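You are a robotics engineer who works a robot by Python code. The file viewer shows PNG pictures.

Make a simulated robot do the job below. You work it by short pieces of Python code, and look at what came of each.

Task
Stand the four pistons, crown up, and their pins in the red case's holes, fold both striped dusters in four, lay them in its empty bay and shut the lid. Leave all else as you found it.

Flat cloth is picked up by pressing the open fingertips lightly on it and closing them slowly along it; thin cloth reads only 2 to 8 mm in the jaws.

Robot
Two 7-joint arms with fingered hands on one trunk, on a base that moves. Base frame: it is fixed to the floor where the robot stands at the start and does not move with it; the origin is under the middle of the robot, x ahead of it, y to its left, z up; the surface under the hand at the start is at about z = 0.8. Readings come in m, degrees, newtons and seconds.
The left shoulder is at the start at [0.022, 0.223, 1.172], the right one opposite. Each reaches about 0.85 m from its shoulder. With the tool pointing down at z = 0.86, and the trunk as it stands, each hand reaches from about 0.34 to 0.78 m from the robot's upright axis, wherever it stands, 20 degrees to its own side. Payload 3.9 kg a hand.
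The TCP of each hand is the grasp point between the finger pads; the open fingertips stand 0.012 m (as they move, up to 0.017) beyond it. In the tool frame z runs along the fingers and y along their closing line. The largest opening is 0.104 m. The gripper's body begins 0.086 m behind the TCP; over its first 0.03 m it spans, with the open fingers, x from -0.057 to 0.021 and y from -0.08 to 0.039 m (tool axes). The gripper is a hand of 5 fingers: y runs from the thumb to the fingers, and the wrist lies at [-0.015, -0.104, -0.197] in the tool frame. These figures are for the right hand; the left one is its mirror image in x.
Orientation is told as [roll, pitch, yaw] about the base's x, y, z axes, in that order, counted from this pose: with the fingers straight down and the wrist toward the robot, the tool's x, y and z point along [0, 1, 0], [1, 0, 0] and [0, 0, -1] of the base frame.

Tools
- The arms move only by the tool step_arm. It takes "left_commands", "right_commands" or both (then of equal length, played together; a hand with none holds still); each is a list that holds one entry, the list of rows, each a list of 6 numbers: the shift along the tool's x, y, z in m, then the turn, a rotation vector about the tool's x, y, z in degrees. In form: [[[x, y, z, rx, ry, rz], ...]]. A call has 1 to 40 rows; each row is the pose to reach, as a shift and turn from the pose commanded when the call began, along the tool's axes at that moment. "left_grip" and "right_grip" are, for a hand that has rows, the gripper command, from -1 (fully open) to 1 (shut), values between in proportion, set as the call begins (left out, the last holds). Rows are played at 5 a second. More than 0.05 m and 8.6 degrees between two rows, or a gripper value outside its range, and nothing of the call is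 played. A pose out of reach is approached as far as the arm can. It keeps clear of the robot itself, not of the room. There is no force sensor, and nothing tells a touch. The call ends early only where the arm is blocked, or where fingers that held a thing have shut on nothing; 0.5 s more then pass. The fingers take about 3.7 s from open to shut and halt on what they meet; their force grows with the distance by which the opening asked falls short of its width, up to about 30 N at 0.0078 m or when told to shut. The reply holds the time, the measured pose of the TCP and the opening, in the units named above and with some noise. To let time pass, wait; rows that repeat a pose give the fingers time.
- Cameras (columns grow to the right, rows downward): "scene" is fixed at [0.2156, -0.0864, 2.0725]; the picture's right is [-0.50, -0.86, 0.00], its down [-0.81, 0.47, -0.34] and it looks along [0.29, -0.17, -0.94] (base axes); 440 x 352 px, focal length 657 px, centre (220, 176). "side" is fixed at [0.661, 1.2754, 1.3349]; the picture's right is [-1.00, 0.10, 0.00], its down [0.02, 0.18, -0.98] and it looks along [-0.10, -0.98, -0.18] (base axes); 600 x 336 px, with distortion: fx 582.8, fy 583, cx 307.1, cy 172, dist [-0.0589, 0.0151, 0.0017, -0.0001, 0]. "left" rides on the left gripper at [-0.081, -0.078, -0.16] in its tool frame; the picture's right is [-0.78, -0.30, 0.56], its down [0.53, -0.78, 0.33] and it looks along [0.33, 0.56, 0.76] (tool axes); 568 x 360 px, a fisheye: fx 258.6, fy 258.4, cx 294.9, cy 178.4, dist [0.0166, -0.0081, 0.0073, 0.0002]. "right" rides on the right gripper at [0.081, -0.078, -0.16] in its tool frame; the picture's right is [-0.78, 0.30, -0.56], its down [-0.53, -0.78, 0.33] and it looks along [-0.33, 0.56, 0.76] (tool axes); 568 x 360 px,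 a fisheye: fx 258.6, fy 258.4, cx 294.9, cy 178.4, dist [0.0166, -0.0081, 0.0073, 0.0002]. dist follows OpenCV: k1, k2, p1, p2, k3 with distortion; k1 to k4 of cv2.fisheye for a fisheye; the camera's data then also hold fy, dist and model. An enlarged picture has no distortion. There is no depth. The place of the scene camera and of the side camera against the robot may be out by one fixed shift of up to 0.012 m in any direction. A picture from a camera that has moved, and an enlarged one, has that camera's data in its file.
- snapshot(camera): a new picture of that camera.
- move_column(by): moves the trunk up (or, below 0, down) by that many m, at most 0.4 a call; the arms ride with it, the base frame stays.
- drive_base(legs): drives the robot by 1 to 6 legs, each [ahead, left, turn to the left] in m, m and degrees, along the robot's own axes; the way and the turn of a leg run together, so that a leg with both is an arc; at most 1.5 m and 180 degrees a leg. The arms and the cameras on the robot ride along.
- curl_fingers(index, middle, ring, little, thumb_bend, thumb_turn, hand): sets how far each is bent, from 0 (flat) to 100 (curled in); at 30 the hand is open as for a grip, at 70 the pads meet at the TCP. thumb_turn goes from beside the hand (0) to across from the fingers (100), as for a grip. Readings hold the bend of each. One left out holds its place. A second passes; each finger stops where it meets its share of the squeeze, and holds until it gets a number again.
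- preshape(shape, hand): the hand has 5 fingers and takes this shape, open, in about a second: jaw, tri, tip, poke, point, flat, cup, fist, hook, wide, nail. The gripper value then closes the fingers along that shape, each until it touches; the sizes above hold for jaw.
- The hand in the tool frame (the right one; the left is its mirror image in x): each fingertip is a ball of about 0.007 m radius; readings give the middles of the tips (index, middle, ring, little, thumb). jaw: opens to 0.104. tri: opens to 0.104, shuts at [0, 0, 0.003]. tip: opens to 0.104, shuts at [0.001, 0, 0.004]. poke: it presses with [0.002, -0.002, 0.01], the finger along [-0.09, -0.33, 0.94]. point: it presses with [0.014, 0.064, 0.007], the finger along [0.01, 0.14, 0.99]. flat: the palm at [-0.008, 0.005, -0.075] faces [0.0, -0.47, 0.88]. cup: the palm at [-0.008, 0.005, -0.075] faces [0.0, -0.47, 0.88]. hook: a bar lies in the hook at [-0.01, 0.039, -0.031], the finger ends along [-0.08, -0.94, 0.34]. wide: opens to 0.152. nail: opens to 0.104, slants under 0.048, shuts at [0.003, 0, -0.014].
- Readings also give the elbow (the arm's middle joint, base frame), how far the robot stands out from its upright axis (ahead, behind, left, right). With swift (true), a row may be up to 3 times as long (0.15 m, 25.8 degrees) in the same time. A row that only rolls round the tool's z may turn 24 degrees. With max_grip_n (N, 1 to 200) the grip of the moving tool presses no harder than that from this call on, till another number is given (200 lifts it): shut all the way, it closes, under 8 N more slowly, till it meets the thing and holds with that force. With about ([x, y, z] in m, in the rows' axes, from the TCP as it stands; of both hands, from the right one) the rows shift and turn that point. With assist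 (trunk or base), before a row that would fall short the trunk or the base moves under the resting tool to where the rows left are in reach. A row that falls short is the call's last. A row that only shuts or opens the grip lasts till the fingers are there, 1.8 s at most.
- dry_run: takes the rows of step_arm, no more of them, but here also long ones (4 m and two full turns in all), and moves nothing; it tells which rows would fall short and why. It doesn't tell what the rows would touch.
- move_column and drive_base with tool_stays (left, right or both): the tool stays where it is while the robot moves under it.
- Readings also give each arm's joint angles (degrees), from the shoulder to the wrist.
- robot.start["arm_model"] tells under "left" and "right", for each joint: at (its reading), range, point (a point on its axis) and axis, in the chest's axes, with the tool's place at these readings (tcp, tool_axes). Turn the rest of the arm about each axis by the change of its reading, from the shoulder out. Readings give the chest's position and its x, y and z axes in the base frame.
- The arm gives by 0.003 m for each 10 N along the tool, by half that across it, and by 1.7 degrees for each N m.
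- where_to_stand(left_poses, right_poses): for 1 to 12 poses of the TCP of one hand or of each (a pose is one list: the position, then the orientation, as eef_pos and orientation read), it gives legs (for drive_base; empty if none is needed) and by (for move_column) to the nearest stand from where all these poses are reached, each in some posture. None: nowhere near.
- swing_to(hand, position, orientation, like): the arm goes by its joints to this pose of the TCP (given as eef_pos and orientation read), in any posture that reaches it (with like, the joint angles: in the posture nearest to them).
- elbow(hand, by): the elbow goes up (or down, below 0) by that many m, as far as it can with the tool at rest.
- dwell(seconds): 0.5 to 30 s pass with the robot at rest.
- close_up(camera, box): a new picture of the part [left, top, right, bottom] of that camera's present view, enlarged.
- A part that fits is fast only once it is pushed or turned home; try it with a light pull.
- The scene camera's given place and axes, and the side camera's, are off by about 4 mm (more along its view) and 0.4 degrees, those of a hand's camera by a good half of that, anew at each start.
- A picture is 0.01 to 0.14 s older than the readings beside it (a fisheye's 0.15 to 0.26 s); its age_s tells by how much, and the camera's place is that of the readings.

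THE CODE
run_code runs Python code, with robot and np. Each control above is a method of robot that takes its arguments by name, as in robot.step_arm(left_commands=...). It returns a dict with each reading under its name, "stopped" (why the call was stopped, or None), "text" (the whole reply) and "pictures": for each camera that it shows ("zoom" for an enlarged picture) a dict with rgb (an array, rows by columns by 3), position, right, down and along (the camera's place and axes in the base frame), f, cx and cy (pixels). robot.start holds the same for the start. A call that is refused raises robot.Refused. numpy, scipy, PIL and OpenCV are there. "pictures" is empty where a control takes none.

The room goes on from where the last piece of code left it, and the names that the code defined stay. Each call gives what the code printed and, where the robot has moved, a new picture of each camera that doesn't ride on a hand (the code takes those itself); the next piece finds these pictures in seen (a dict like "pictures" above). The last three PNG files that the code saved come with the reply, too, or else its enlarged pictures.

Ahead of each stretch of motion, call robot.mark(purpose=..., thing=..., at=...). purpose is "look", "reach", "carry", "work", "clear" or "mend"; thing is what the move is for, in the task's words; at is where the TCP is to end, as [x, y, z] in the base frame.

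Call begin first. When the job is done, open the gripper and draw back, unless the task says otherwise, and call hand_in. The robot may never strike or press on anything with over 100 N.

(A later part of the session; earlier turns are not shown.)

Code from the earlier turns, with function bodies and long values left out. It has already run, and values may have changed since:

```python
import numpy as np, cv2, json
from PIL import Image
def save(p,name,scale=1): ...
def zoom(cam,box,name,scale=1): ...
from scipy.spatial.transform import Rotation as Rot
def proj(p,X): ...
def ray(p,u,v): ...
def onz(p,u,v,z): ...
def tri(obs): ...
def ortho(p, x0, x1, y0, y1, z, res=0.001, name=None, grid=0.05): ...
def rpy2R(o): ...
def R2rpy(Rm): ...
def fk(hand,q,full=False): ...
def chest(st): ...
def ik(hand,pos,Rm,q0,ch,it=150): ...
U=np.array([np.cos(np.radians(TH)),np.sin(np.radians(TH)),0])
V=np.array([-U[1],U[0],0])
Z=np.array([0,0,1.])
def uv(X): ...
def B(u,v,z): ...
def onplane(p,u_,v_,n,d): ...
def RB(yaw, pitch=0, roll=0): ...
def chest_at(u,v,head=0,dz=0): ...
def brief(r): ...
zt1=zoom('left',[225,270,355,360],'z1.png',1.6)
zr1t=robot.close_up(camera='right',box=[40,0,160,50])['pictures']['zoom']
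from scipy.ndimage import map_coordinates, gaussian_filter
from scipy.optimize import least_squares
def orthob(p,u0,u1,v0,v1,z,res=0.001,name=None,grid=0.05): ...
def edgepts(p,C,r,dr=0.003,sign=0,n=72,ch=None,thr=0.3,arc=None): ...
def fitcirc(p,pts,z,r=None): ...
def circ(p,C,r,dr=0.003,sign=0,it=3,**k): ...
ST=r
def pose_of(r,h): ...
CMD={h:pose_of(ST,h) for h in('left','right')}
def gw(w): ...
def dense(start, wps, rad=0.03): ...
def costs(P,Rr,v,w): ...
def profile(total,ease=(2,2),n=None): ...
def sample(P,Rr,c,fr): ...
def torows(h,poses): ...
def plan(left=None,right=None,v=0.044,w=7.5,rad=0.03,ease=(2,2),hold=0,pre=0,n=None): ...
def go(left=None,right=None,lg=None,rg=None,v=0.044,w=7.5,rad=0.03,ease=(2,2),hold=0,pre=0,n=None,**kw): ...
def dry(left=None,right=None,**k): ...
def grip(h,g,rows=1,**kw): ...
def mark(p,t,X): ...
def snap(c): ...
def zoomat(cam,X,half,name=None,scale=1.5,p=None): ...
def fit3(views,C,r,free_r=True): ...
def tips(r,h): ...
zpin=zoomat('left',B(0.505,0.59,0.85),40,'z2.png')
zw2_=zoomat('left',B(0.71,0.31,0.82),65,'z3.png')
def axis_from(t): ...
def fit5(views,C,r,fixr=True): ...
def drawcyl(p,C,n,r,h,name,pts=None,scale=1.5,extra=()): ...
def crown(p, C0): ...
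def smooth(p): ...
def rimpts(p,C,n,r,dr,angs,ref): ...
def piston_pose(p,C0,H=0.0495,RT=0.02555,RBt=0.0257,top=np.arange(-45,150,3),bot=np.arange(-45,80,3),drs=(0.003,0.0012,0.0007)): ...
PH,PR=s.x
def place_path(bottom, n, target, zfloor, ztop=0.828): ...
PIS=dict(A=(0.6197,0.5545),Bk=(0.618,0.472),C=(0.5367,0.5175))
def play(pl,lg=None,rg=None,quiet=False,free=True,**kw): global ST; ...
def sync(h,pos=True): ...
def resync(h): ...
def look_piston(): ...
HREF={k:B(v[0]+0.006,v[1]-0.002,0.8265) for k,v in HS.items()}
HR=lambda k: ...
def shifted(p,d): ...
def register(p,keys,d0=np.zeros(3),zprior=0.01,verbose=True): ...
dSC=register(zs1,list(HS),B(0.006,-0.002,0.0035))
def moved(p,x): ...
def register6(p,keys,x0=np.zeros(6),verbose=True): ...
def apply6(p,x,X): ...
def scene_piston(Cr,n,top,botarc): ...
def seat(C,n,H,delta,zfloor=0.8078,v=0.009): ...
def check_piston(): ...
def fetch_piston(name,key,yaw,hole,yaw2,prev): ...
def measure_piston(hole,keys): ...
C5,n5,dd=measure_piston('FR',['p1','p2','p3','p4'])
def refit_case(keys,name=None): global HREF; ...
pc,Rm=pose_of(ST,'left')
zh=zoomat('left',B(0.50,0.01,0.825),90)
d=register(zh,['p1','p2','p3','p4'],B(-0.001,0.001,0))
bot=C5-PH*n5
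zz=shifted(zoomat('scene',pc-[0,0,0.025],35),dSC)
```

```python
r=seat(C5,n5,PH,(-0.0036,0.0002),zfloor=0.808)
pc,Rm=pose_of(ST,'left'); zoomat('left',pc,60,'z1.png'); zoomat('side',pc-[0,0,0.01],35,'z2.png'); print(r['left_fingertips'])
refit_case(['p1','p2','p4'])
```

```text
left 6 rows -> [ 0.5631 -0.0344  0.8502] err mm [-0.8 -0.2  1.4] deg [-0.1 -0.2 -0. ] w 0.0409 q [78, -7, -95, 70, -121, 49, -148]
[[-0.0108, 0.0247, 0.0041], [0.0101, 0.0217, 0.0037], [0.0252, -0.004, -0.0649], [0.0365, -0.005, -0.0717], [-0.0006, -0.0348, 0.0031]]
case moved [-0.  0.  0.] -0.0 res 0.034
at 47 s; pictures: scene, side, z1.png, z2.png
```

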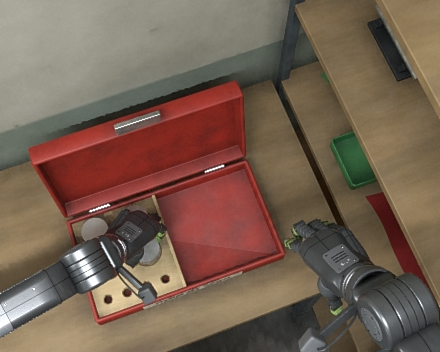

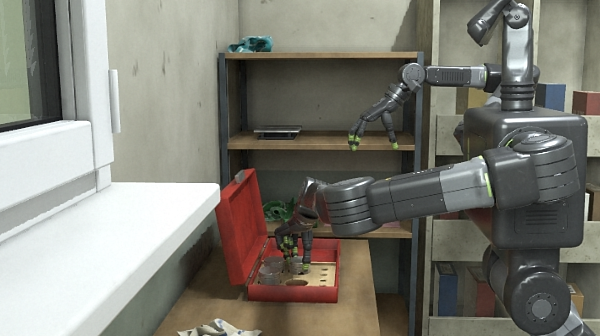

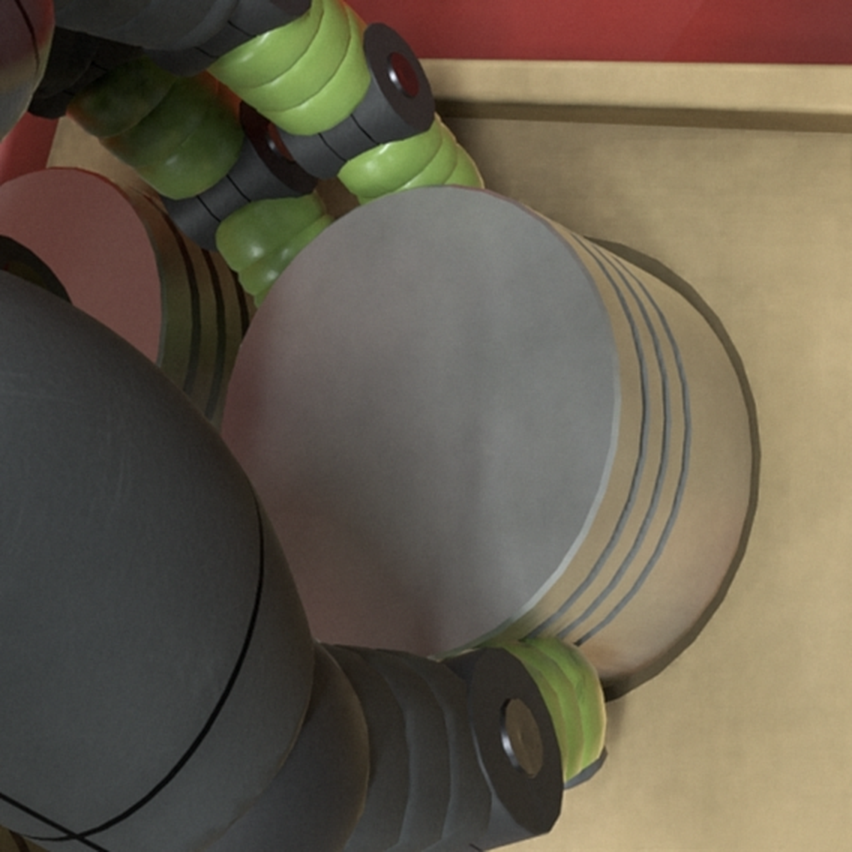

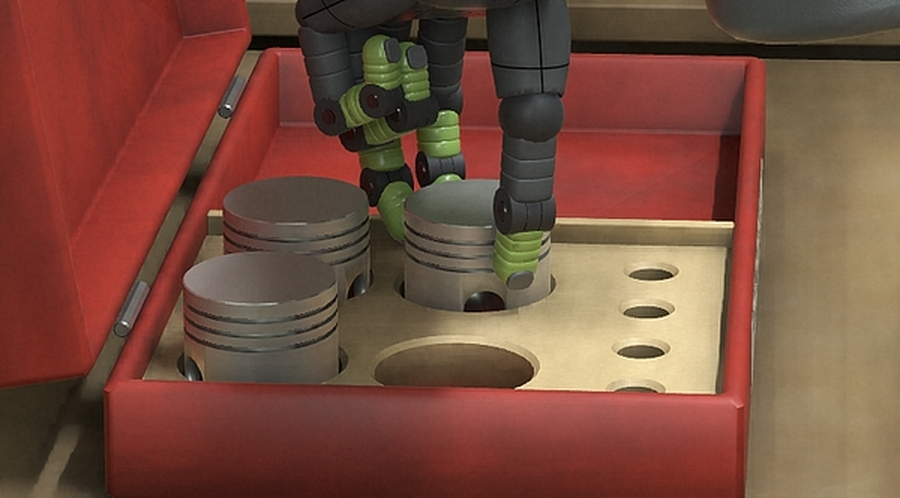

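```python
PIS['A']=(0.6197-0.001,0.5545-0.001)
r=fetch_piston('fourth piston','A',-15,'FL',-50,'third piston')
refit_case(['p2','p3','p4'],'o1.png')
C5,n5,dd=measure_piston('FL',['p1','p2','p3','p4'])
```

```text
left 19 rows -> [0.6195 0.5534 0.8485] err mm [-0.6  0.3  0.5] deg [-0.1 -0.1 -0.1] w 0.0707 q [77, 68, -92, 94, -108, 38, -162]
left 1 rows -> [0.6201 0.5527 0.848 ] err mm [-0.  -0.4  0. ] deg [-0.1  0.  -0.1] w 0.0442 q [77, 68, -92, 94, -108, 38, -162]
[[-0.0094, 0.0263, 0.0042], [0.0096, 0.0279, 0.0032], [0.0249, -0.0089, -0.0606], [0.0352, -0.008, -0.067], [0.0, -0.032, 0.0034]]
left 17 rows -> [0.5624 0.0472 0.8856] err mm [ 0.5 -1.3 -0.4] deg [0.1 0.1 0. ] w 0.0429 q [82, 8, -93, 88, -123, 55, -141]
case moved [-0. -0.  0.] 0.03 res 0.034
crown [0.5628 0.0486 0.8911] [-4.63  1.4 ] 0.127 bottom [0.5668 0.0474 0.8418] tcp [0.5624 0.0472 0.8856]
register [-0.0016  0.0023  0.0009] res 0.147 ['p1', 'p2', 'p3', 'p4']
reg6 [0.0041 0.0032 0.0016] [-0.17  1.37 -0.35] res 0.04 ['p1', 'p2', 'p3', 'p4']
bottom - hole: raw [ 6.2 -2.7 15.3] shifted [ 4.6 -0.4 16.2] 6dof [ 5.3 -0.8 14.2]
at 60 s; pictures: scene, side, z1.png, z2.png, z3.png
```

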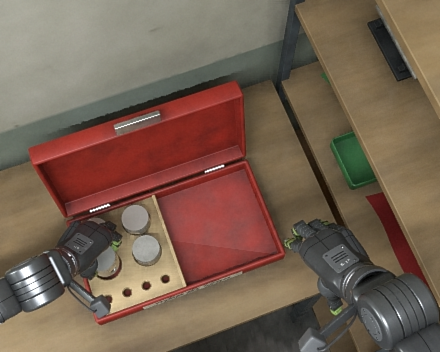

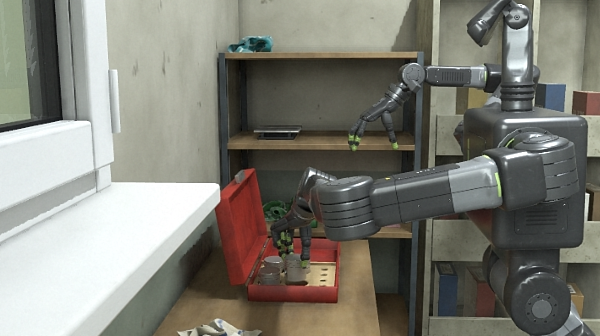

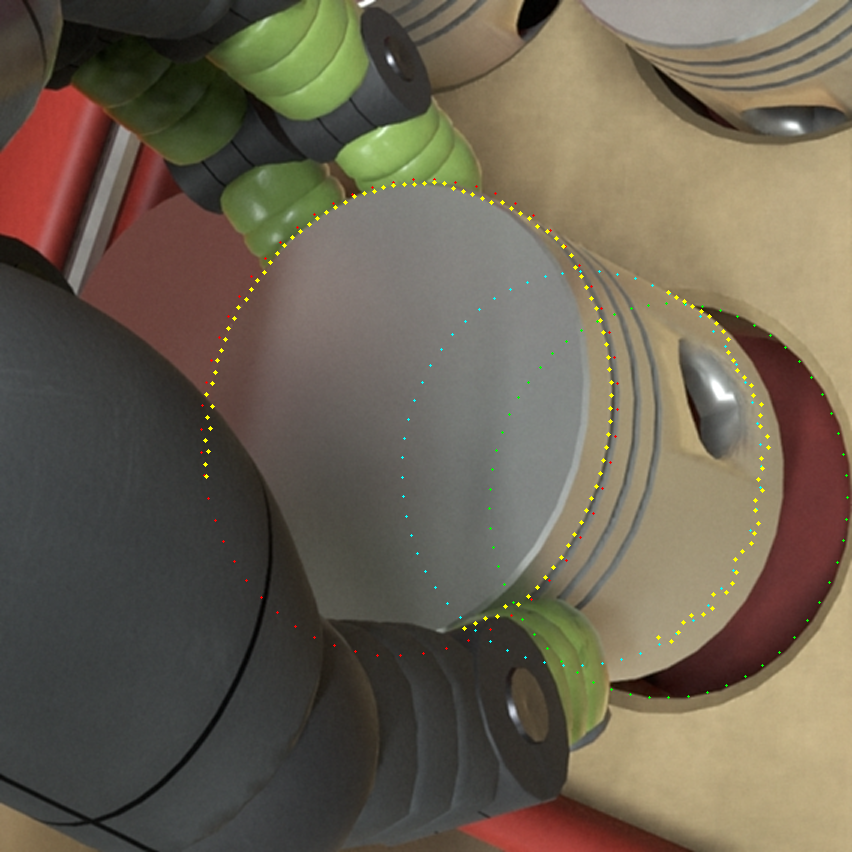

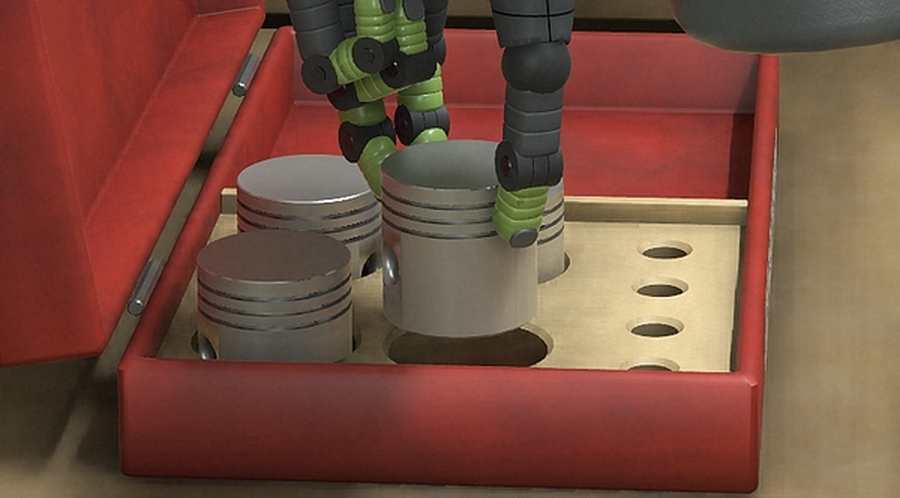

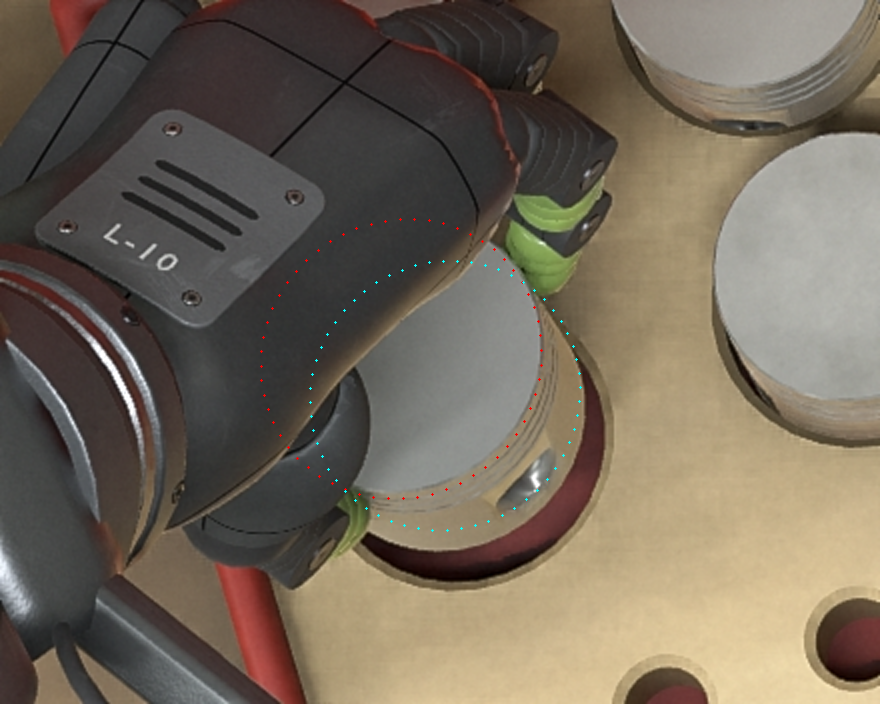

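```python
pc,Rm=pose_of(ST,'left'); zg=zoomat('left',pc,60); best=None
for dx in(0.002,0.004):
  for dy in(-0.003,-0.001):
    o=piston_pose(zg,pc+Rm@np.array([dx,dy,-0.0085]),PH,RBt=PR,top=np.arange(-50,160,3),drs=(0.0015,0.001,0.001,0.0007))
    if best is None or o[3]<best[3]: best=o
C5,n5,t,e,pts=best; print('crown',uv(C5).round(4),t.round(2),round(e,3))
zh=zoomat('left',B(0.50,0.01,0.825),90); d=register(zh,['p1','p2','p3','p4'],B(-0.001,0.001,0))
bot=C5-PH*n5; print('bottom - hole: raw',(uv(bot-HREF['FL'])*1000).round(1),'shifted',(uv(bot+d-HREF['FL'])*1000).round(1))
drawcyl(zg,C5,n5,0.026,PH,'z1.png',pts,extra=[(HREF['FL']-d,Z,0.0268,(0,255,0))])
zz=shifted(zoomat('scene',pc-[0,0,0.025],35),dSC); drawcyl(zz,C5+d,n5,0.0256,PH,'z3.png',None,2,extra=[(HREF['FL'],Z,0.0268,(0,255,0))])
```

```text
crown [0.5633 0.0488 0.8927] [0.77 0.28] 0.033
register [-0.0016  0.0023  0.0009] res 0.146 ['p1', 'p2', 'p3', 'p4']
bottom - hole: raw [ 2.1 -1.4 16.7] shifted [ 0.5  0.8 17.6]
at 60 s; pictures: z1.png, z3.png
```

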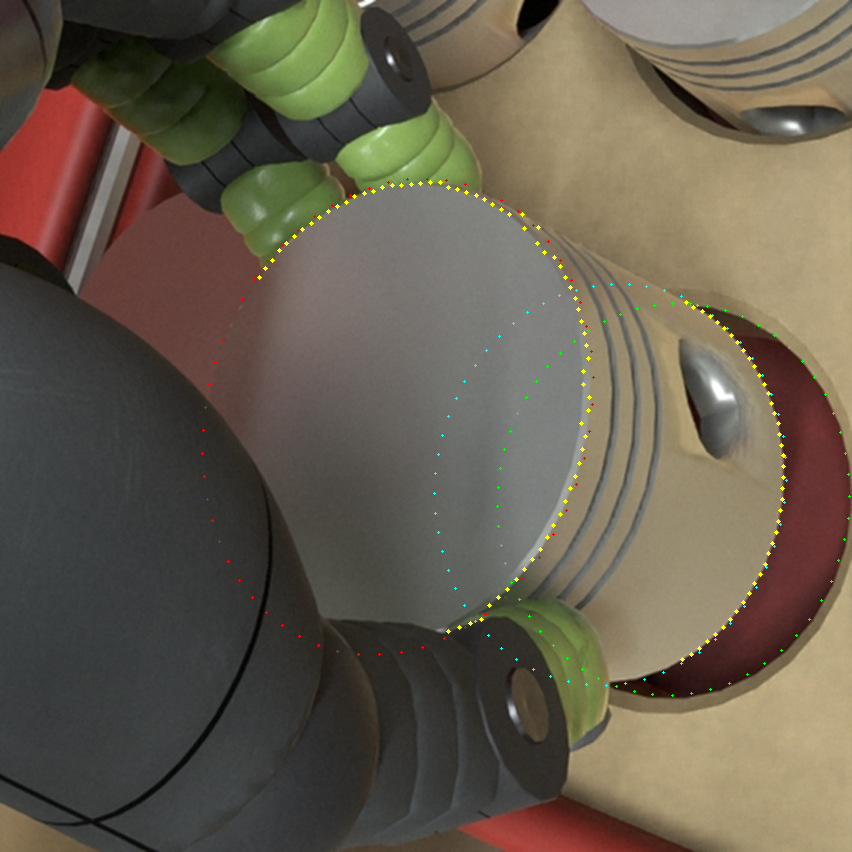

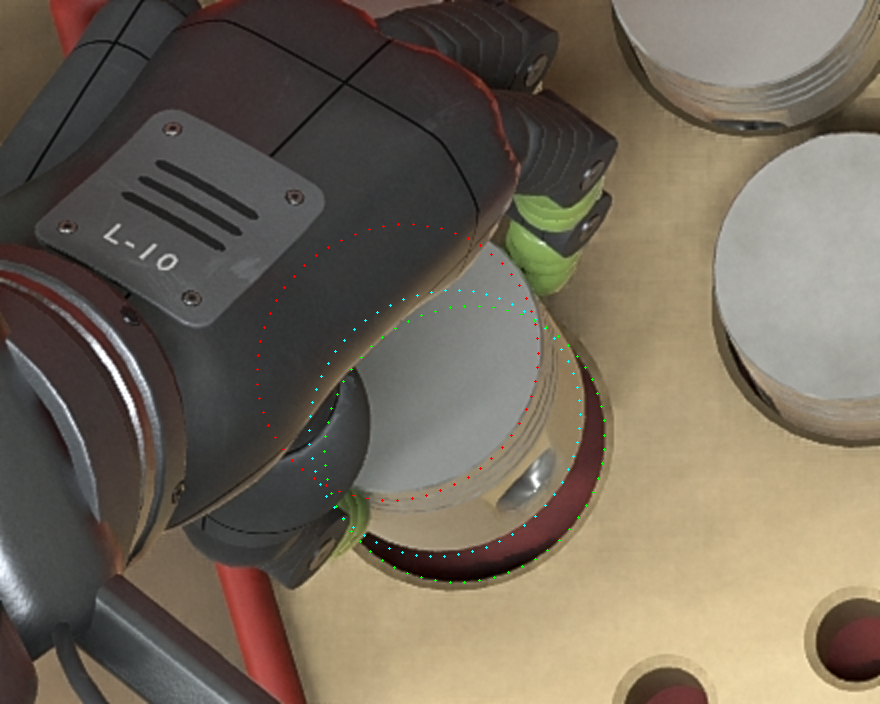

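```python
r=seat(C5,axis_from(np.radians([0.4,0.2])),PH,(0.0019,0.0003),zfloor=0.808)
pc,Rm=pose_of(ST,'left'); zoomat('left',pc,60,'z1.png'); zoomat('side',pc-[0,0,0.01],35,'z2.png'); print(r['left_fingertips'])
refit_case(['p2','p3','p4'])
# pins on the tray, from the earlier pictures
def pinfit(obs):
    X,e=tri(obs); return uv(X).round(4),np.round(e,4)
print('pin3',pinfit([(zpin,386/1.5,440/1.5),(zt1,140/1.6,886/1.6)]))
for zz in (0.848,0.85): print(zz,uv(onz(zpin,386/1.5,440/1.5,zz)).round(4),uv(onz(zpin,541/1.5,742/1.5,zz)).round(4),uv(onz(zt1,526/1.6,355/1.6,zz)).round(4),uv(onz(zw2_,452/1.5,764/1.5,zz)).round(4))
save(zr1t,'z3.png',1.6)
```

```text
left 5 rows -> [0.56   0.0464 0.8517] err mm [-0.2 -0.3  1.3] deg [-0.  -0.3 -0. ] w 0.0429 q [78, 7, -95, 87, -128, 52, -139]
[[-0.0094, 0.0263, 0.0042], [0.0087, 0.0274, 0.0044], [0.0251, -0.0053, -0.0652], [0.0375, -0.0052, -0.0706], [-0.001, -0.0322, 0.0038]]
case moved [ 0. -0.  0.] -0.0 res 0.033
pin3 (array([0.522 , 0.5907, 0.8496]), array([0.0003, 0.0003]))
0.848 [0.5229 0.5918 0.848 ] [0.4867 0.5918 0.848 ] [0.611  0.4116 0.848 ] [0.6182 0.3797 0.848 ]
0.85 [0.5216 0.5899 0.85  ] [0.4857 0.5899 0.85  ] [0.6108 0.4103 0.85  ] [0.616  0.3799 0.85  ]
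at 61 s; pictures: scene, side, z1.png, z2.png, z3.png
```

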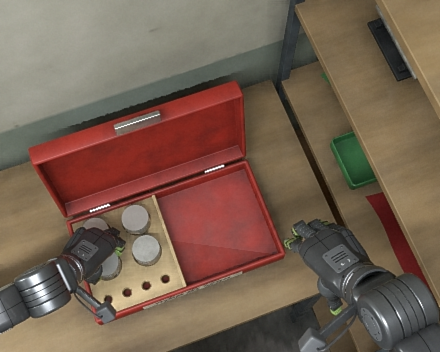

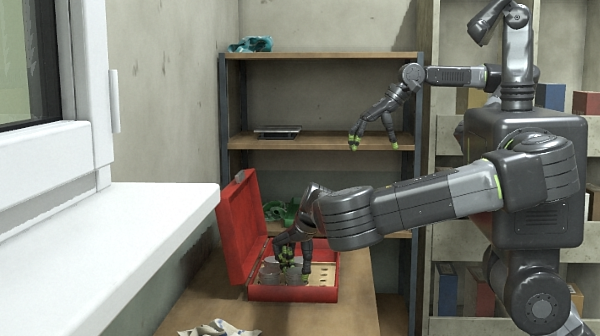

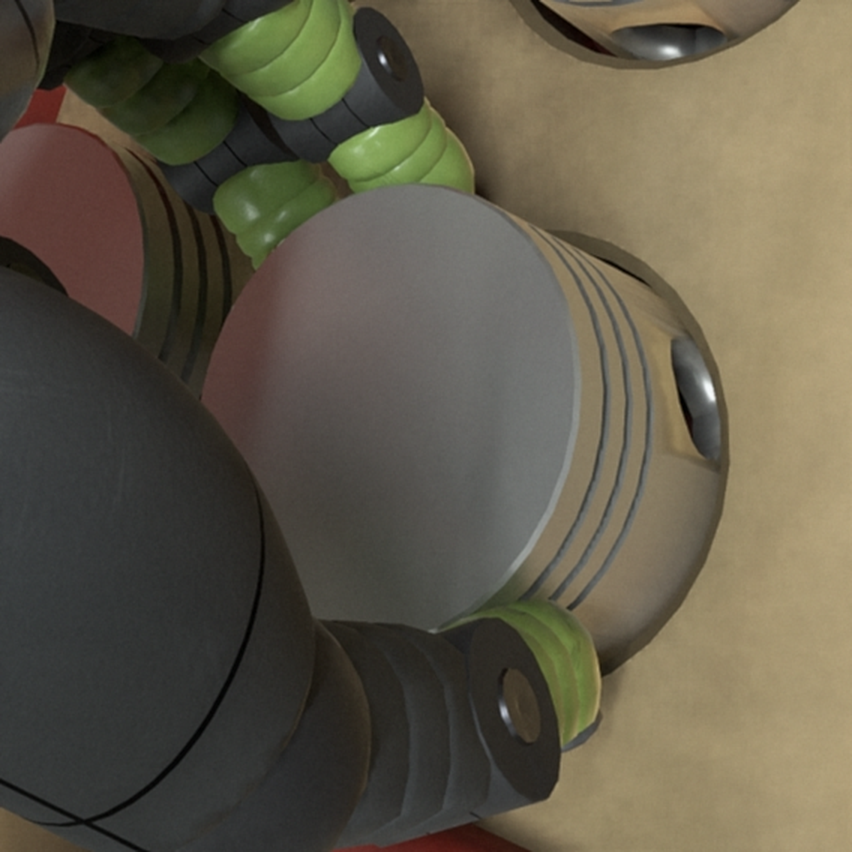

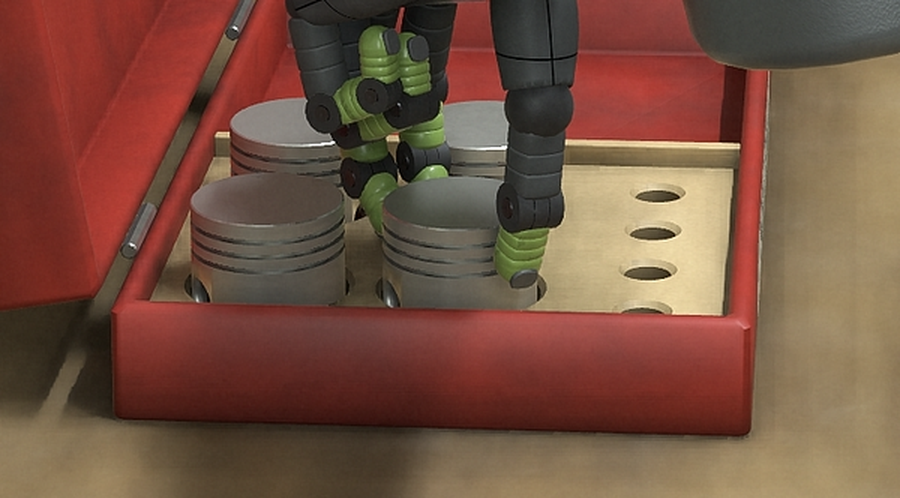

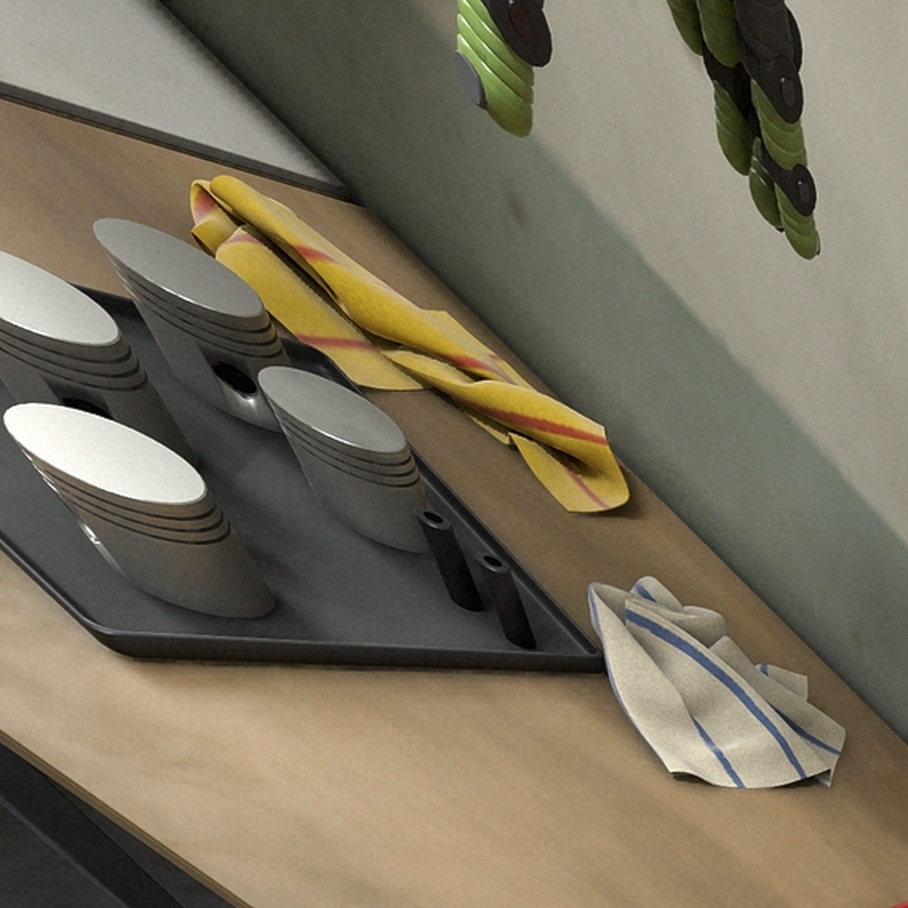

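```python
PIN={'P2':(0.6165,0.380),'P1':(0.611,0.4105),'P3':(0.522,0.5905),'P4':(0.486,0.5903)}
def pin_top(p,C0,ri=0.0037,z=0.8496):
    C=np.array(C0); C[2]=z
    # darkest blob near the guess = the bore
    g=gaussian_filter(np.asarray(p['rgb']).astype(float).mean(2),1.0); best=None
    a=np.linspace(0,2*np.pi,24,endpoint=False); ring=np.cos(a)[:,None]*U+np.sin(a)[:,None]*V
    for du in np.arange(-0.005,0.0051,0.0005):
        for dv in np.arange(-0.005,0.0051,0.0005):
            c=C+B(du,dv,0); pi=proj(p,c+0.0026*ring); po=proj(p,c+0.0052*ring)
            s=np.percentile(map_coordinates(g,[po[:,1],po[:,0]],order=1)-map_coordinates(g,[pi[:,1],pi[:,0]],order=1),30)
            if best is None or s>best[0]: best=(s,c)
    return circ(p,best[1],ri,0.001,1)
p0=uv(pose_of(ST,'left')[0])
mark('clear','fourth piston',B(p0[0],p0[1],0.9))
grip('left',gw(0.068),rows=3,quiet=True); sync('left')
Rg=RB(0); g=B(*PIN['P2'],0.872)-0.0017*Rg[:,1]; gu=uv(g)
mark('reach','first pin',g-[0,0,0.027])
r=go([(B(p0[0],p0[1],0.89),CMD['left'][1])],ease=(1.5,0),quiet=True,v=0.03)
r=go([(B(p0[0],p0[1]+0.03,0.915),CMD['left'][1],0.03),(B(gu[0]-0.01,gu[1]-0.01,0.915),Rg,0.035),(g,Rg)],lg=gw(0.034),ease=(1,3))
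print(r['left_fingertips'])
zq=zoomat('left',B(0.614,0.39,0.85),45)
out=[pin_top(zq,B(*PIN[k],0)) for k in('P2','P1')]
for o in out: print(uv(o[0]).round(4),o[1:3])
drawcyl(zq,out[0][0],Z,0.007,0.0435,'z1.png',out[0][3],extra=[(out[1][0],Z,0.007,(0,255,0))])
L4=snap('left'); save(L4,'l.png',2)
refit_case(['p1','p2','p3','p4'],'z2.png')
```

```text
left 11 rows -> [0.6142 0.3813 0.8722] err mm [-0.6  1.3  0.2] deg [-0.2 -0.1 -0.1] w 0.0327 q [78, 49, -91, 108, -137, 65, -110]
[[-0.0085, 0.024, 0.0039], [0.0078, 0.0235, 0.0042], [0.0249, -0.0078, -0.0566], [0.0367, -0.0076, -0.0619], [-0.0005, -0.0247, 0.0023]]
[0.6155 0.3806 0.8496] (np.float64(0.003848198553606549), 1.038712479853451e-05)
[0.6131 0.4084 0.8496] (np.float64(0.0035573699707057184), 0.00023453382745597514)
case moved [ 0. -0.  0.] -0.01 res 0.033
at 68 s; pictures: scene, side, z1.png, l.png, z2.png
```

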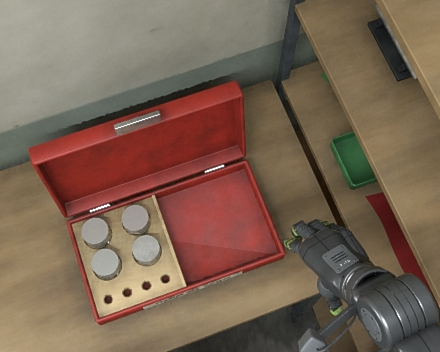

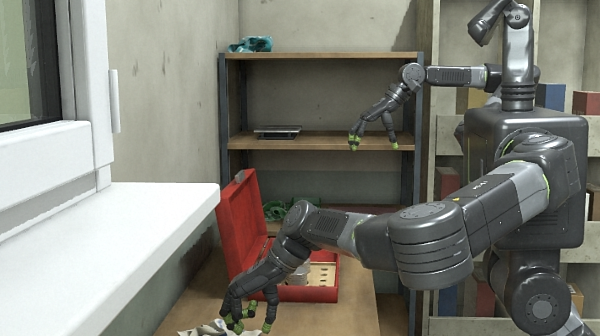

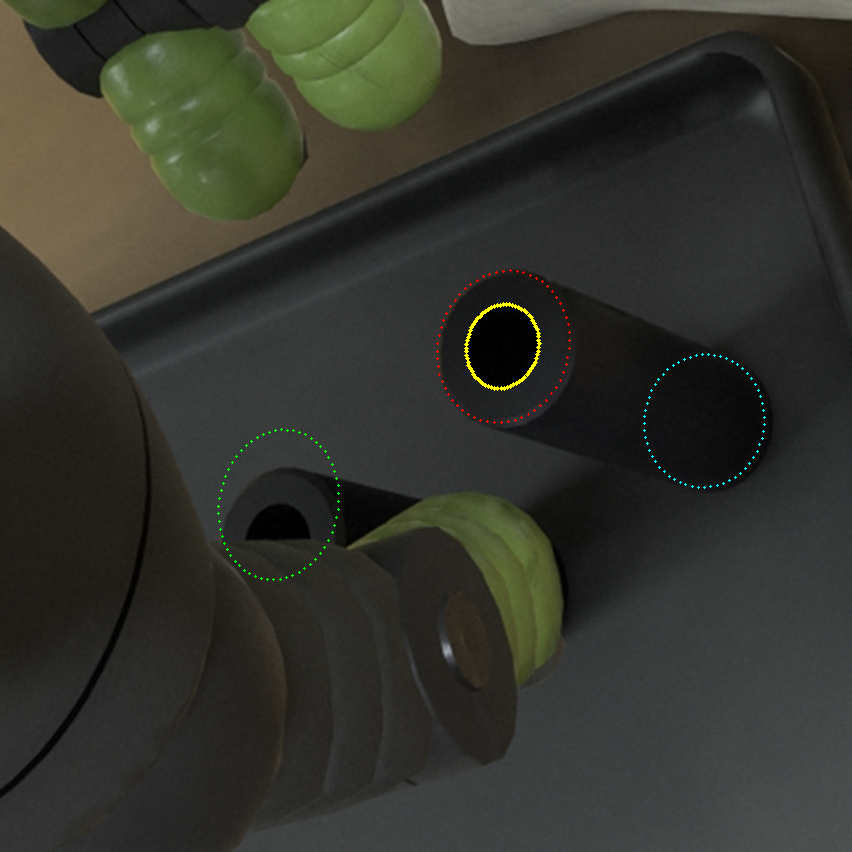

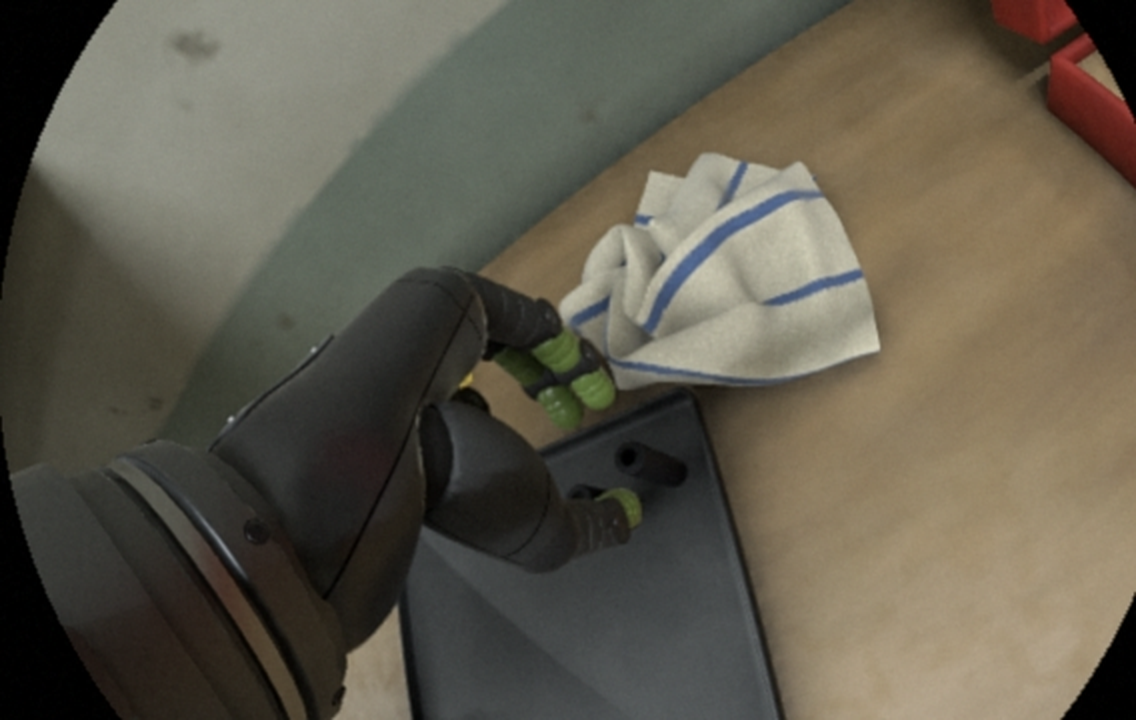

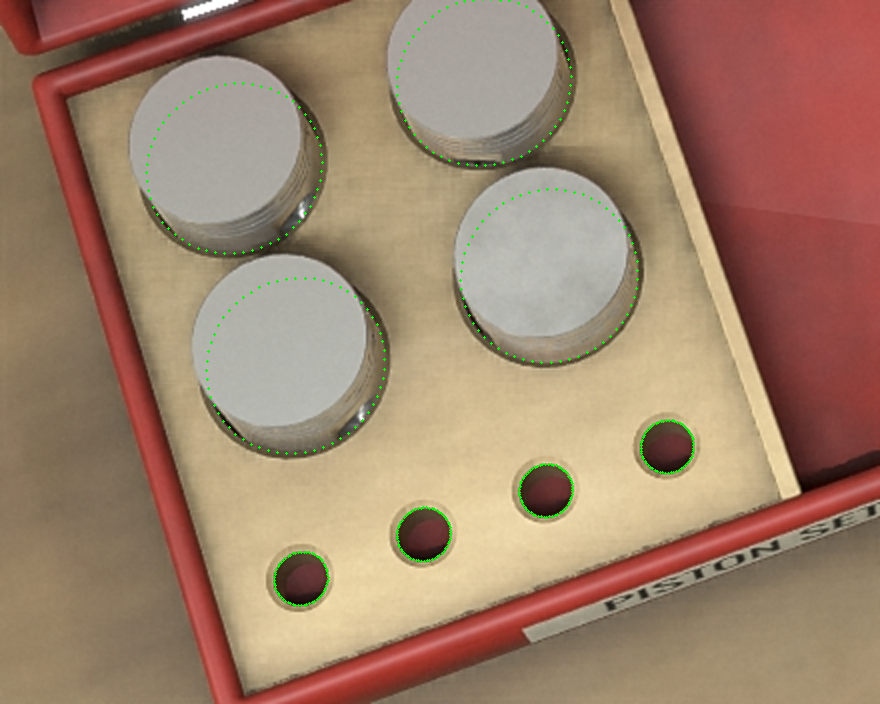

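```python
zw4=zoomat('left',B(0.72,0.31,0.82),90)
sync('left'); g=out[0][0]*[1,1,0]+[0,0,0.8445]-0.0015*Rg[:,1]
r=go([(g,Rg)],v=0.015,ease=(1,1),lg=gw(0.028))
r=grip('left',1,rows=1,max_grip_n=6); print(r['left_fingertips'],r['time'])
zq=zoomat('left',B(0.614,0.38,0.84),40,'z1.png')
```

```text
left 3 rows -> [0.6139 0.38   0.8449] err mm [-0.1 -0.6  0.4] deg [-0.2 -0.1 -0.1] w 0.0277 q [76, 48, -92, 106, -141, 63, -109]
left 1 rows -> [0.614  0.3802 0.8452] err mm [ 0.  -0.4  0.7] deg [-0.2 -0.2 -0.1] w 0.0058 q [76, 48, -92, 106, -141, 63, -109]
[[-0.0087, 0.0091, 0.0048], [0.0077, 0.0107, 0.0036], [0.025, -0.0072, -0.0603], [0.0361, -0.0066, -0.0653], [0.0006, -0.013, 0.0029]] 70.7
at 71 s; pictures: scene, side, z1.png
```

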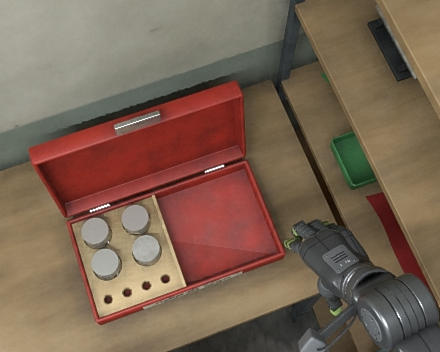

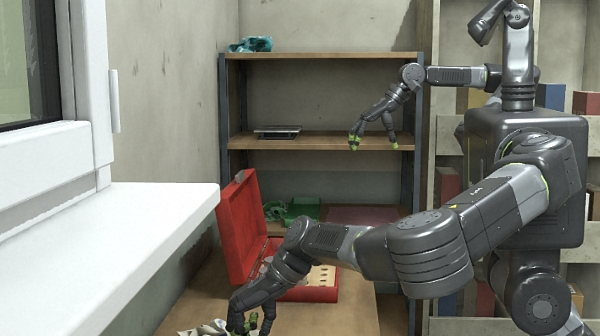

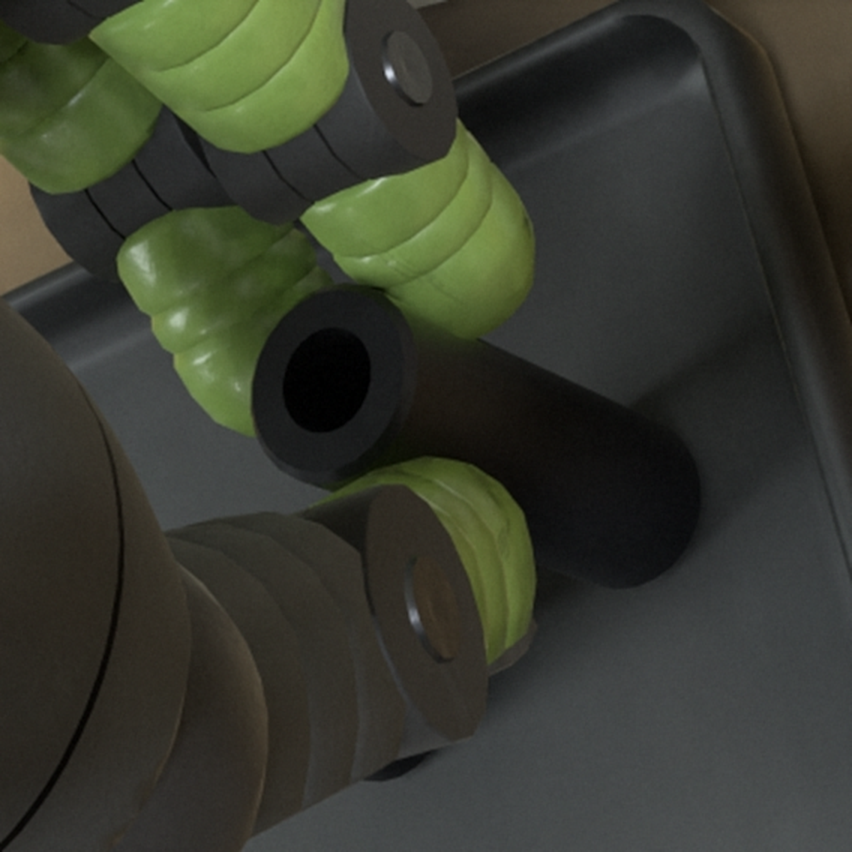

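```python
PL=0.0445
def carry_pin(name,hole,yaw,yaw2,via=(0.52,0.22)):
    sync('left'); gu=uv(CMD['left'][0]); R2=RB(yaw2)
    h=HREF[hole]+B(0.0006,-0.001,0.0515)-0.0012*R2[:,1]; hu=uv(h)
    mark('carry',name,h-[0,0,0.03])
    wp=[(B(gu[0],gu[1],0.915),RB(yaw),0.012),(B(via[0],via[1],0.915),RB((yaw+3*yaw2)/4)),(B(hu[0],hu[1],0.912),R2,0.012),(h,R2)]
    return go(wp,ease=(2,3))
def pin_pose(p,Ct0,n0=Z,L=None,zlock=None):
    L=L or PL
    Ct,ri,e,pts=pin_top(p,Ct0,0.00385,Ct0[2]); C=Ct.copy(); n=np.array(n0); ref=p['position']-C; ref[2]=0
    best=None
    for tu in np.radians([-4,-2,0,2,4]):
      for tv in np.radians([-4,-2,0,2,4]):
        n=axis_from([n0@U+tu,n0@V+tv]); C=Ct.copy()
        for dr in(0.0012,0.0006):
            b=rimpts(p,C-L*n,n,0.0068,dr,np.arange(-75,80,6),ref)
            def res(x):
                n=axis_from(x[3:5]); P=np.array([onplane(p,i,j,n,n@x[:3]) for i,j in pts[::3]]); c=x[:3]-L*n; Q=np.array([onplane(p,i,j,n,n@c) for i,j in b])
                return np.r_[(np.linalg.norm(P-x[:3],axis=1)-0.00385)*1000,(np.linalg.norm(Q-c,axis=1)-0.0068)*1000,(x[2]-Ct0[2])*1000]
            s=least_squares(res,[*C,n@U,n@V],loss='cauchy',f_scale=0.08,x_scale=[.001,.001,.001,.01,.01],max_nfev=15); C=s.x[:3]; n=axis_from(s.x[3:5])
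        if best is None or s.cost<best[0]: best=(s.cost,C,n,np.degrees(s.x[3:5]),np.r_[pts,b])
    return best[1:]+(best[0],)
Cq,nq,tq,pts,c=pin_pose(zq,B(0.6152,0.380,0.8496)); print('on the tray',uv(Cq).round(4),tq.round(2),c)
drawcyl(zq,Cq,nq,0.007,PL,'o1.png',pts)
pz=0.8496-pose_of(ST,'left')[0][2]
r=carry_pin('first pin','p1',0,-65); print(r['left_fingertips'])
def measure_pin(hole,pz):
    pc,Rm=pose_of(ST,'left'); zq=zoomat('left',pc-[0,0,0.02],45)
    C,n,t,pts,c=pin_pose(zq,pc+0.001*Rm[:,1]+[0,0,pz]); bot=C-PL*n
    print('top',uv(C).round(4),'tilt',t.round(2),'cost',round(c,3),'bottom-hole raw',(uv(bot-HREF[hole])*1000).round(1))
    drawcyl(zq,C,n,0.007,PL,'z1.png',pts,extra=[(HREF[hole],Z,0.0079,(0,255,0))])
    zs_=zoomat('side',pc-[0,0,0.025],22,'z2.png')
    zr_=zoomat('right',pc-[0,0,0.025],22,'z3.png')
    return C,n,zq,zs_,zr_
Cq,nq,zq,zs_,zr_=measure_pin('p1',pz)
```

```text
on the tray [0.6143 0.3806 0.8523] [2.34 0.32] 0.10159184450256245
left 15 rows -> [0.4993 0.0679 0.8774] err mm [ 0.2 -0.6 -0.6] deg [0.4 0.2 0. ] w 0.0054 q [81, 14, -95, 101, -119, 51, -151]
[[-0.0087, 0.0091, 0.0048], [0.009, 0.01, 0.0034], [0.0255, -0.004, -0.0647], [0.0371, -0.0049, -0.0695], [0.0, -0.0119, 0.0032]]
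top [0.5002 0.0667 0.8818] tilt [ 1.38 -4.97] cost 0.139 bottom-hole raw [ 0.1  2.2 11. ]
at 74 s; pictures: scene, side, z1.png, z2.png, z3.png
```

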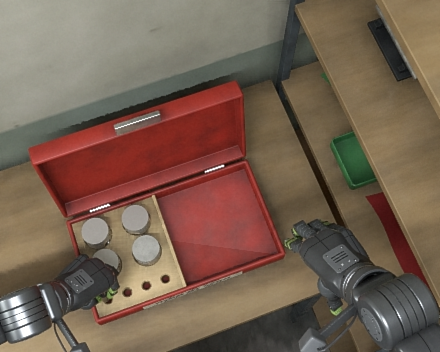

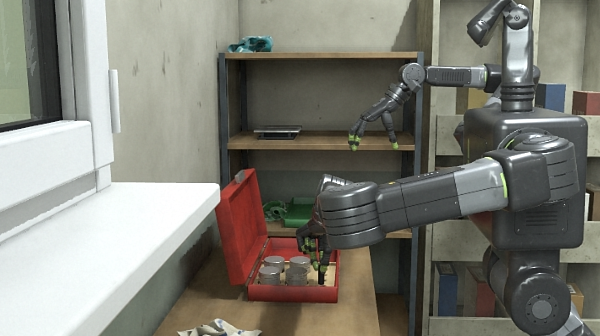

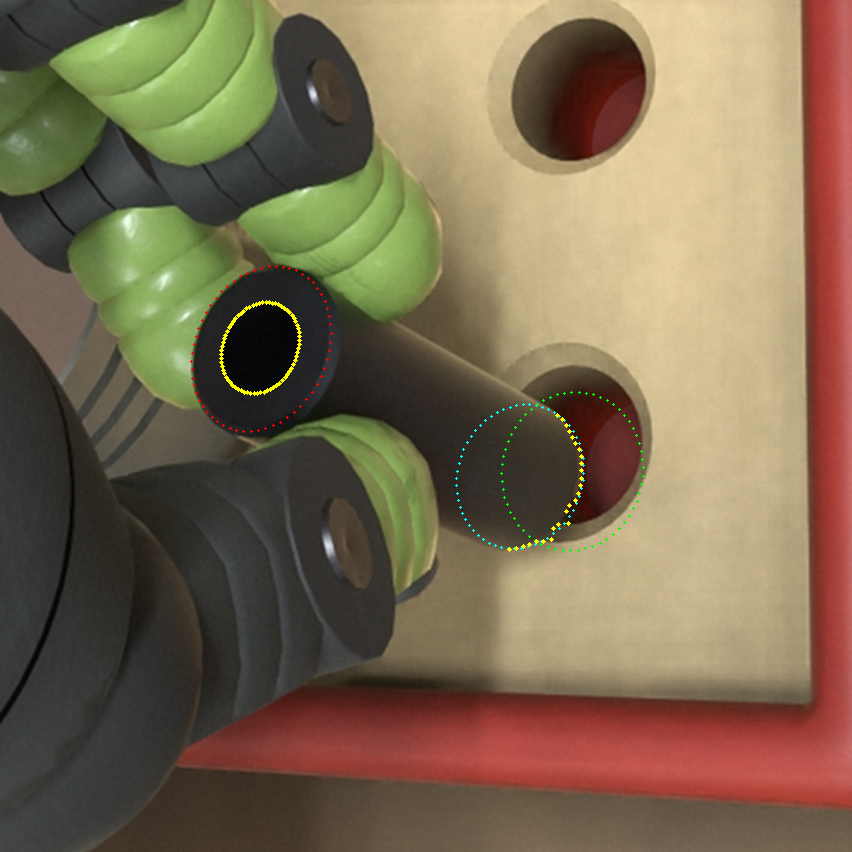

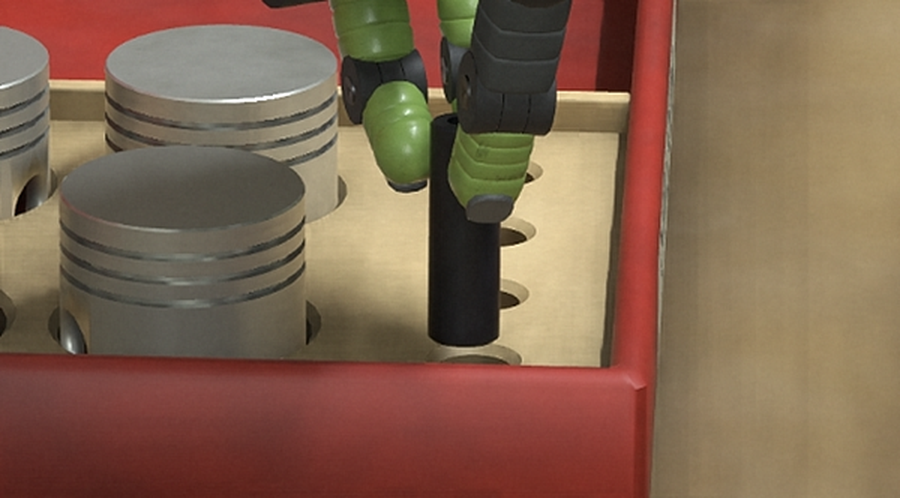

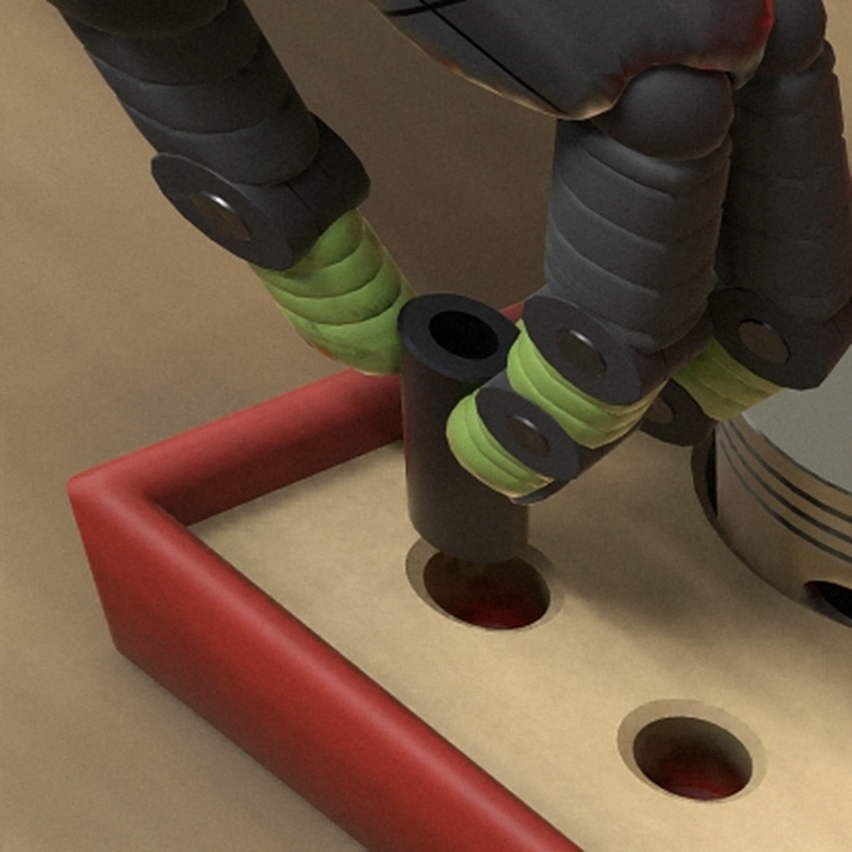

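```python
def sil_pts(p,C,n,R,ss,dr):
    g=smooth(p); out=[]
    for s_ in ss:
        c=C-s_*n; d=c-p['position']; t=np.cross(n,d); t/=np.linalg.norm(t)
        for sg in(1,-1):
            rs=np.linspace(R-dr,R+dr,41); px=proj(p,c[None]+sg*rs[:,None]*t[None])
            if px.min()<1 or px[:,0].max()>g.shape[1]-1 or px[:,1].max()>g.shape[0]-1: continue
            pr=np.stack([map_coordinates(g[...,k],[px[:,1]-.5,px[:,0]-.5],order=3,prefilter=False) for k in range(3)],-1)
            s=np.linalg.norm(np.gradient(pr,axis=0),axis=1); i=int(np.argmax(s[2:-2]))+2
            w=np.clip(s[max(0,i-4):i+5]-0.5*s[i],0,None); out.append((px[max(0,i-4):i+5]*w[:,None]).sum(0)/max(w.sum(),1e-9))
    return np.array(out)
def find_shift(p,keys,rng=0.005):
    g=gaussian_filter(np.asarray(p['rgb']).astype(float)[...,1],1.0); best=None
    a=np.linspace(0,2*np.pi,24,endpoint=False); ring=np.cos(a)[:,None]*U+np.sin(a)[:,None]*V
    for du in np.arange(-rng,rng+1e-4,0.0005):
        for dv in np.arange(-rng,rng+1e-4,0.0005):
            s=0
            for k in keys:
                c=HREF[k]-B(du,dv,0); pi=proj(p,c+0.0073*ring); po=proj(p,c+0.0086*ring)
                s+=np.clip(map_coordinates(g,[po[:,1],po[:,0]],order=1)-map_coordinates(g,[pi[:,1],pi[:,0]],order=1),-30,50).mean()
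            if best is None or s>best[0]: best=(s,B(du,dv,0))
    return best[1]
def joint_pin(C,n,zq,zr_,zs_,hole,keys,dS):
    dq=register(zq,keys,find_shift(zq,keys),zprior=1e-5); dr_=register(zr_,keys,find_shift(zr_,keys),zprior=1e-5)
    q,rr,sd=shifted(zq,dq),shifted(zr_,dr_),shifted(zs_,dS)
    tq=pin_top(q,C+dq,0.00385,C[2]); tr=pin_top(rr,tq[0],0.00385,C[2])
    C,_,e=fit3([(q,tq[3]),(rr,tr[3])],tq[0],0.00385,False); print('top stereo',uv(C).round(4),round(e,3))
    R_=0.0071; L=PL
    for dr in(0.003,0.0015,0.0007):
        S=[(p,np.array([ray(p,a,b) for a,b in sil_pts(p,C,n,R_,np.linspace(lo,0.041,12),dr)]),w) for p,lo,w in((q,0.018,1),(rr,0.02,1),(sd,0.022,0.5))]
        def res(x):
            n=axis_from(x[3:5]); o=[]
            for p,pts in((q,tq[3][::3]),(rr,tr[3][::3])):
                P=np.array([onplane(p,i,j,n,n@x[:3]) for i,j in pts]); o.append((np.linalg.norm(P-x[:3],axis=1)-0.00385)*1000)
            for p,D,w in S:
                m=np.cross(D,n); m/=np.linalg.norm(m,axis=1)[:,None]; dd=m@(x[:3]-p['position'])+(x[6] if p is sd else 0)
                o.append(w*(np.abs(dd)-x[5])*1000)
            return np.r_[np.concatenate(o),x[6]*300,(x[5]-0.0071)*3000]
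        s=least_squares(res,[*C,n@U,n@V,R_,0],loss='cauchy',f_scale=0.15,x_scale=[.001,.001,.001,.01,.01,.001,.001]); C=s.x[:3]; n=axis_from(s.x[3:5]); R_=s.x[5]
    bot=C-L*n; print('top',uv(C).round(4),'tilt',np.degrees(s.x[3:5]).round(2),'R',round(R_,4),'side off',round(s.x[6],4),'res',np.median(np.abs(s.fun)).round(3),'bottom-hole',(uv(bot-HREF[hole])*1000).round(1))
    ims=[]
    for p in(q,rr,sd):
        drawcyl(p,C,n,0.007,L,'tmp.png',None,1.0,extra=[(HREF[hole],Z,0.0079,(0,255,0))]); im=np.array(Image.open('tmp.png')); ims.append(np.pad(im,((0,568-im.shape[0]),(0,0),(0,0))))
    import os; os.remove('tmp.png'); Image.fromarray(np.hstack(ims)).save('z1.png')
    return C-dq,n,uv(bot-HREF[hole])
dS=B(0.003,0,-0.0028)
Cq2,nq2,dd=joint_pin(Cq,axis_from(np.radians([0.5,-3])),zq,zr_,zs_,'p1',['p1','p2'],dS)
```

```text
register [-0.0004  0.0025  0.    ] res 0.112 ['p1', 'p2']
register [ 0.0029  0.0019 -0.    ] res 0.161 ['p1', 'p2']
top stereo [0.4997 0.0693 0.8823] 0.195
top [0.5    0.0691 0.8817] tilt [-0.81 -4.13] R 0.0074 side off -0.0004 res 0.067 bottom-hole [ 1.6  4.  10.8]
at 74 s; pictures: z1.png
```

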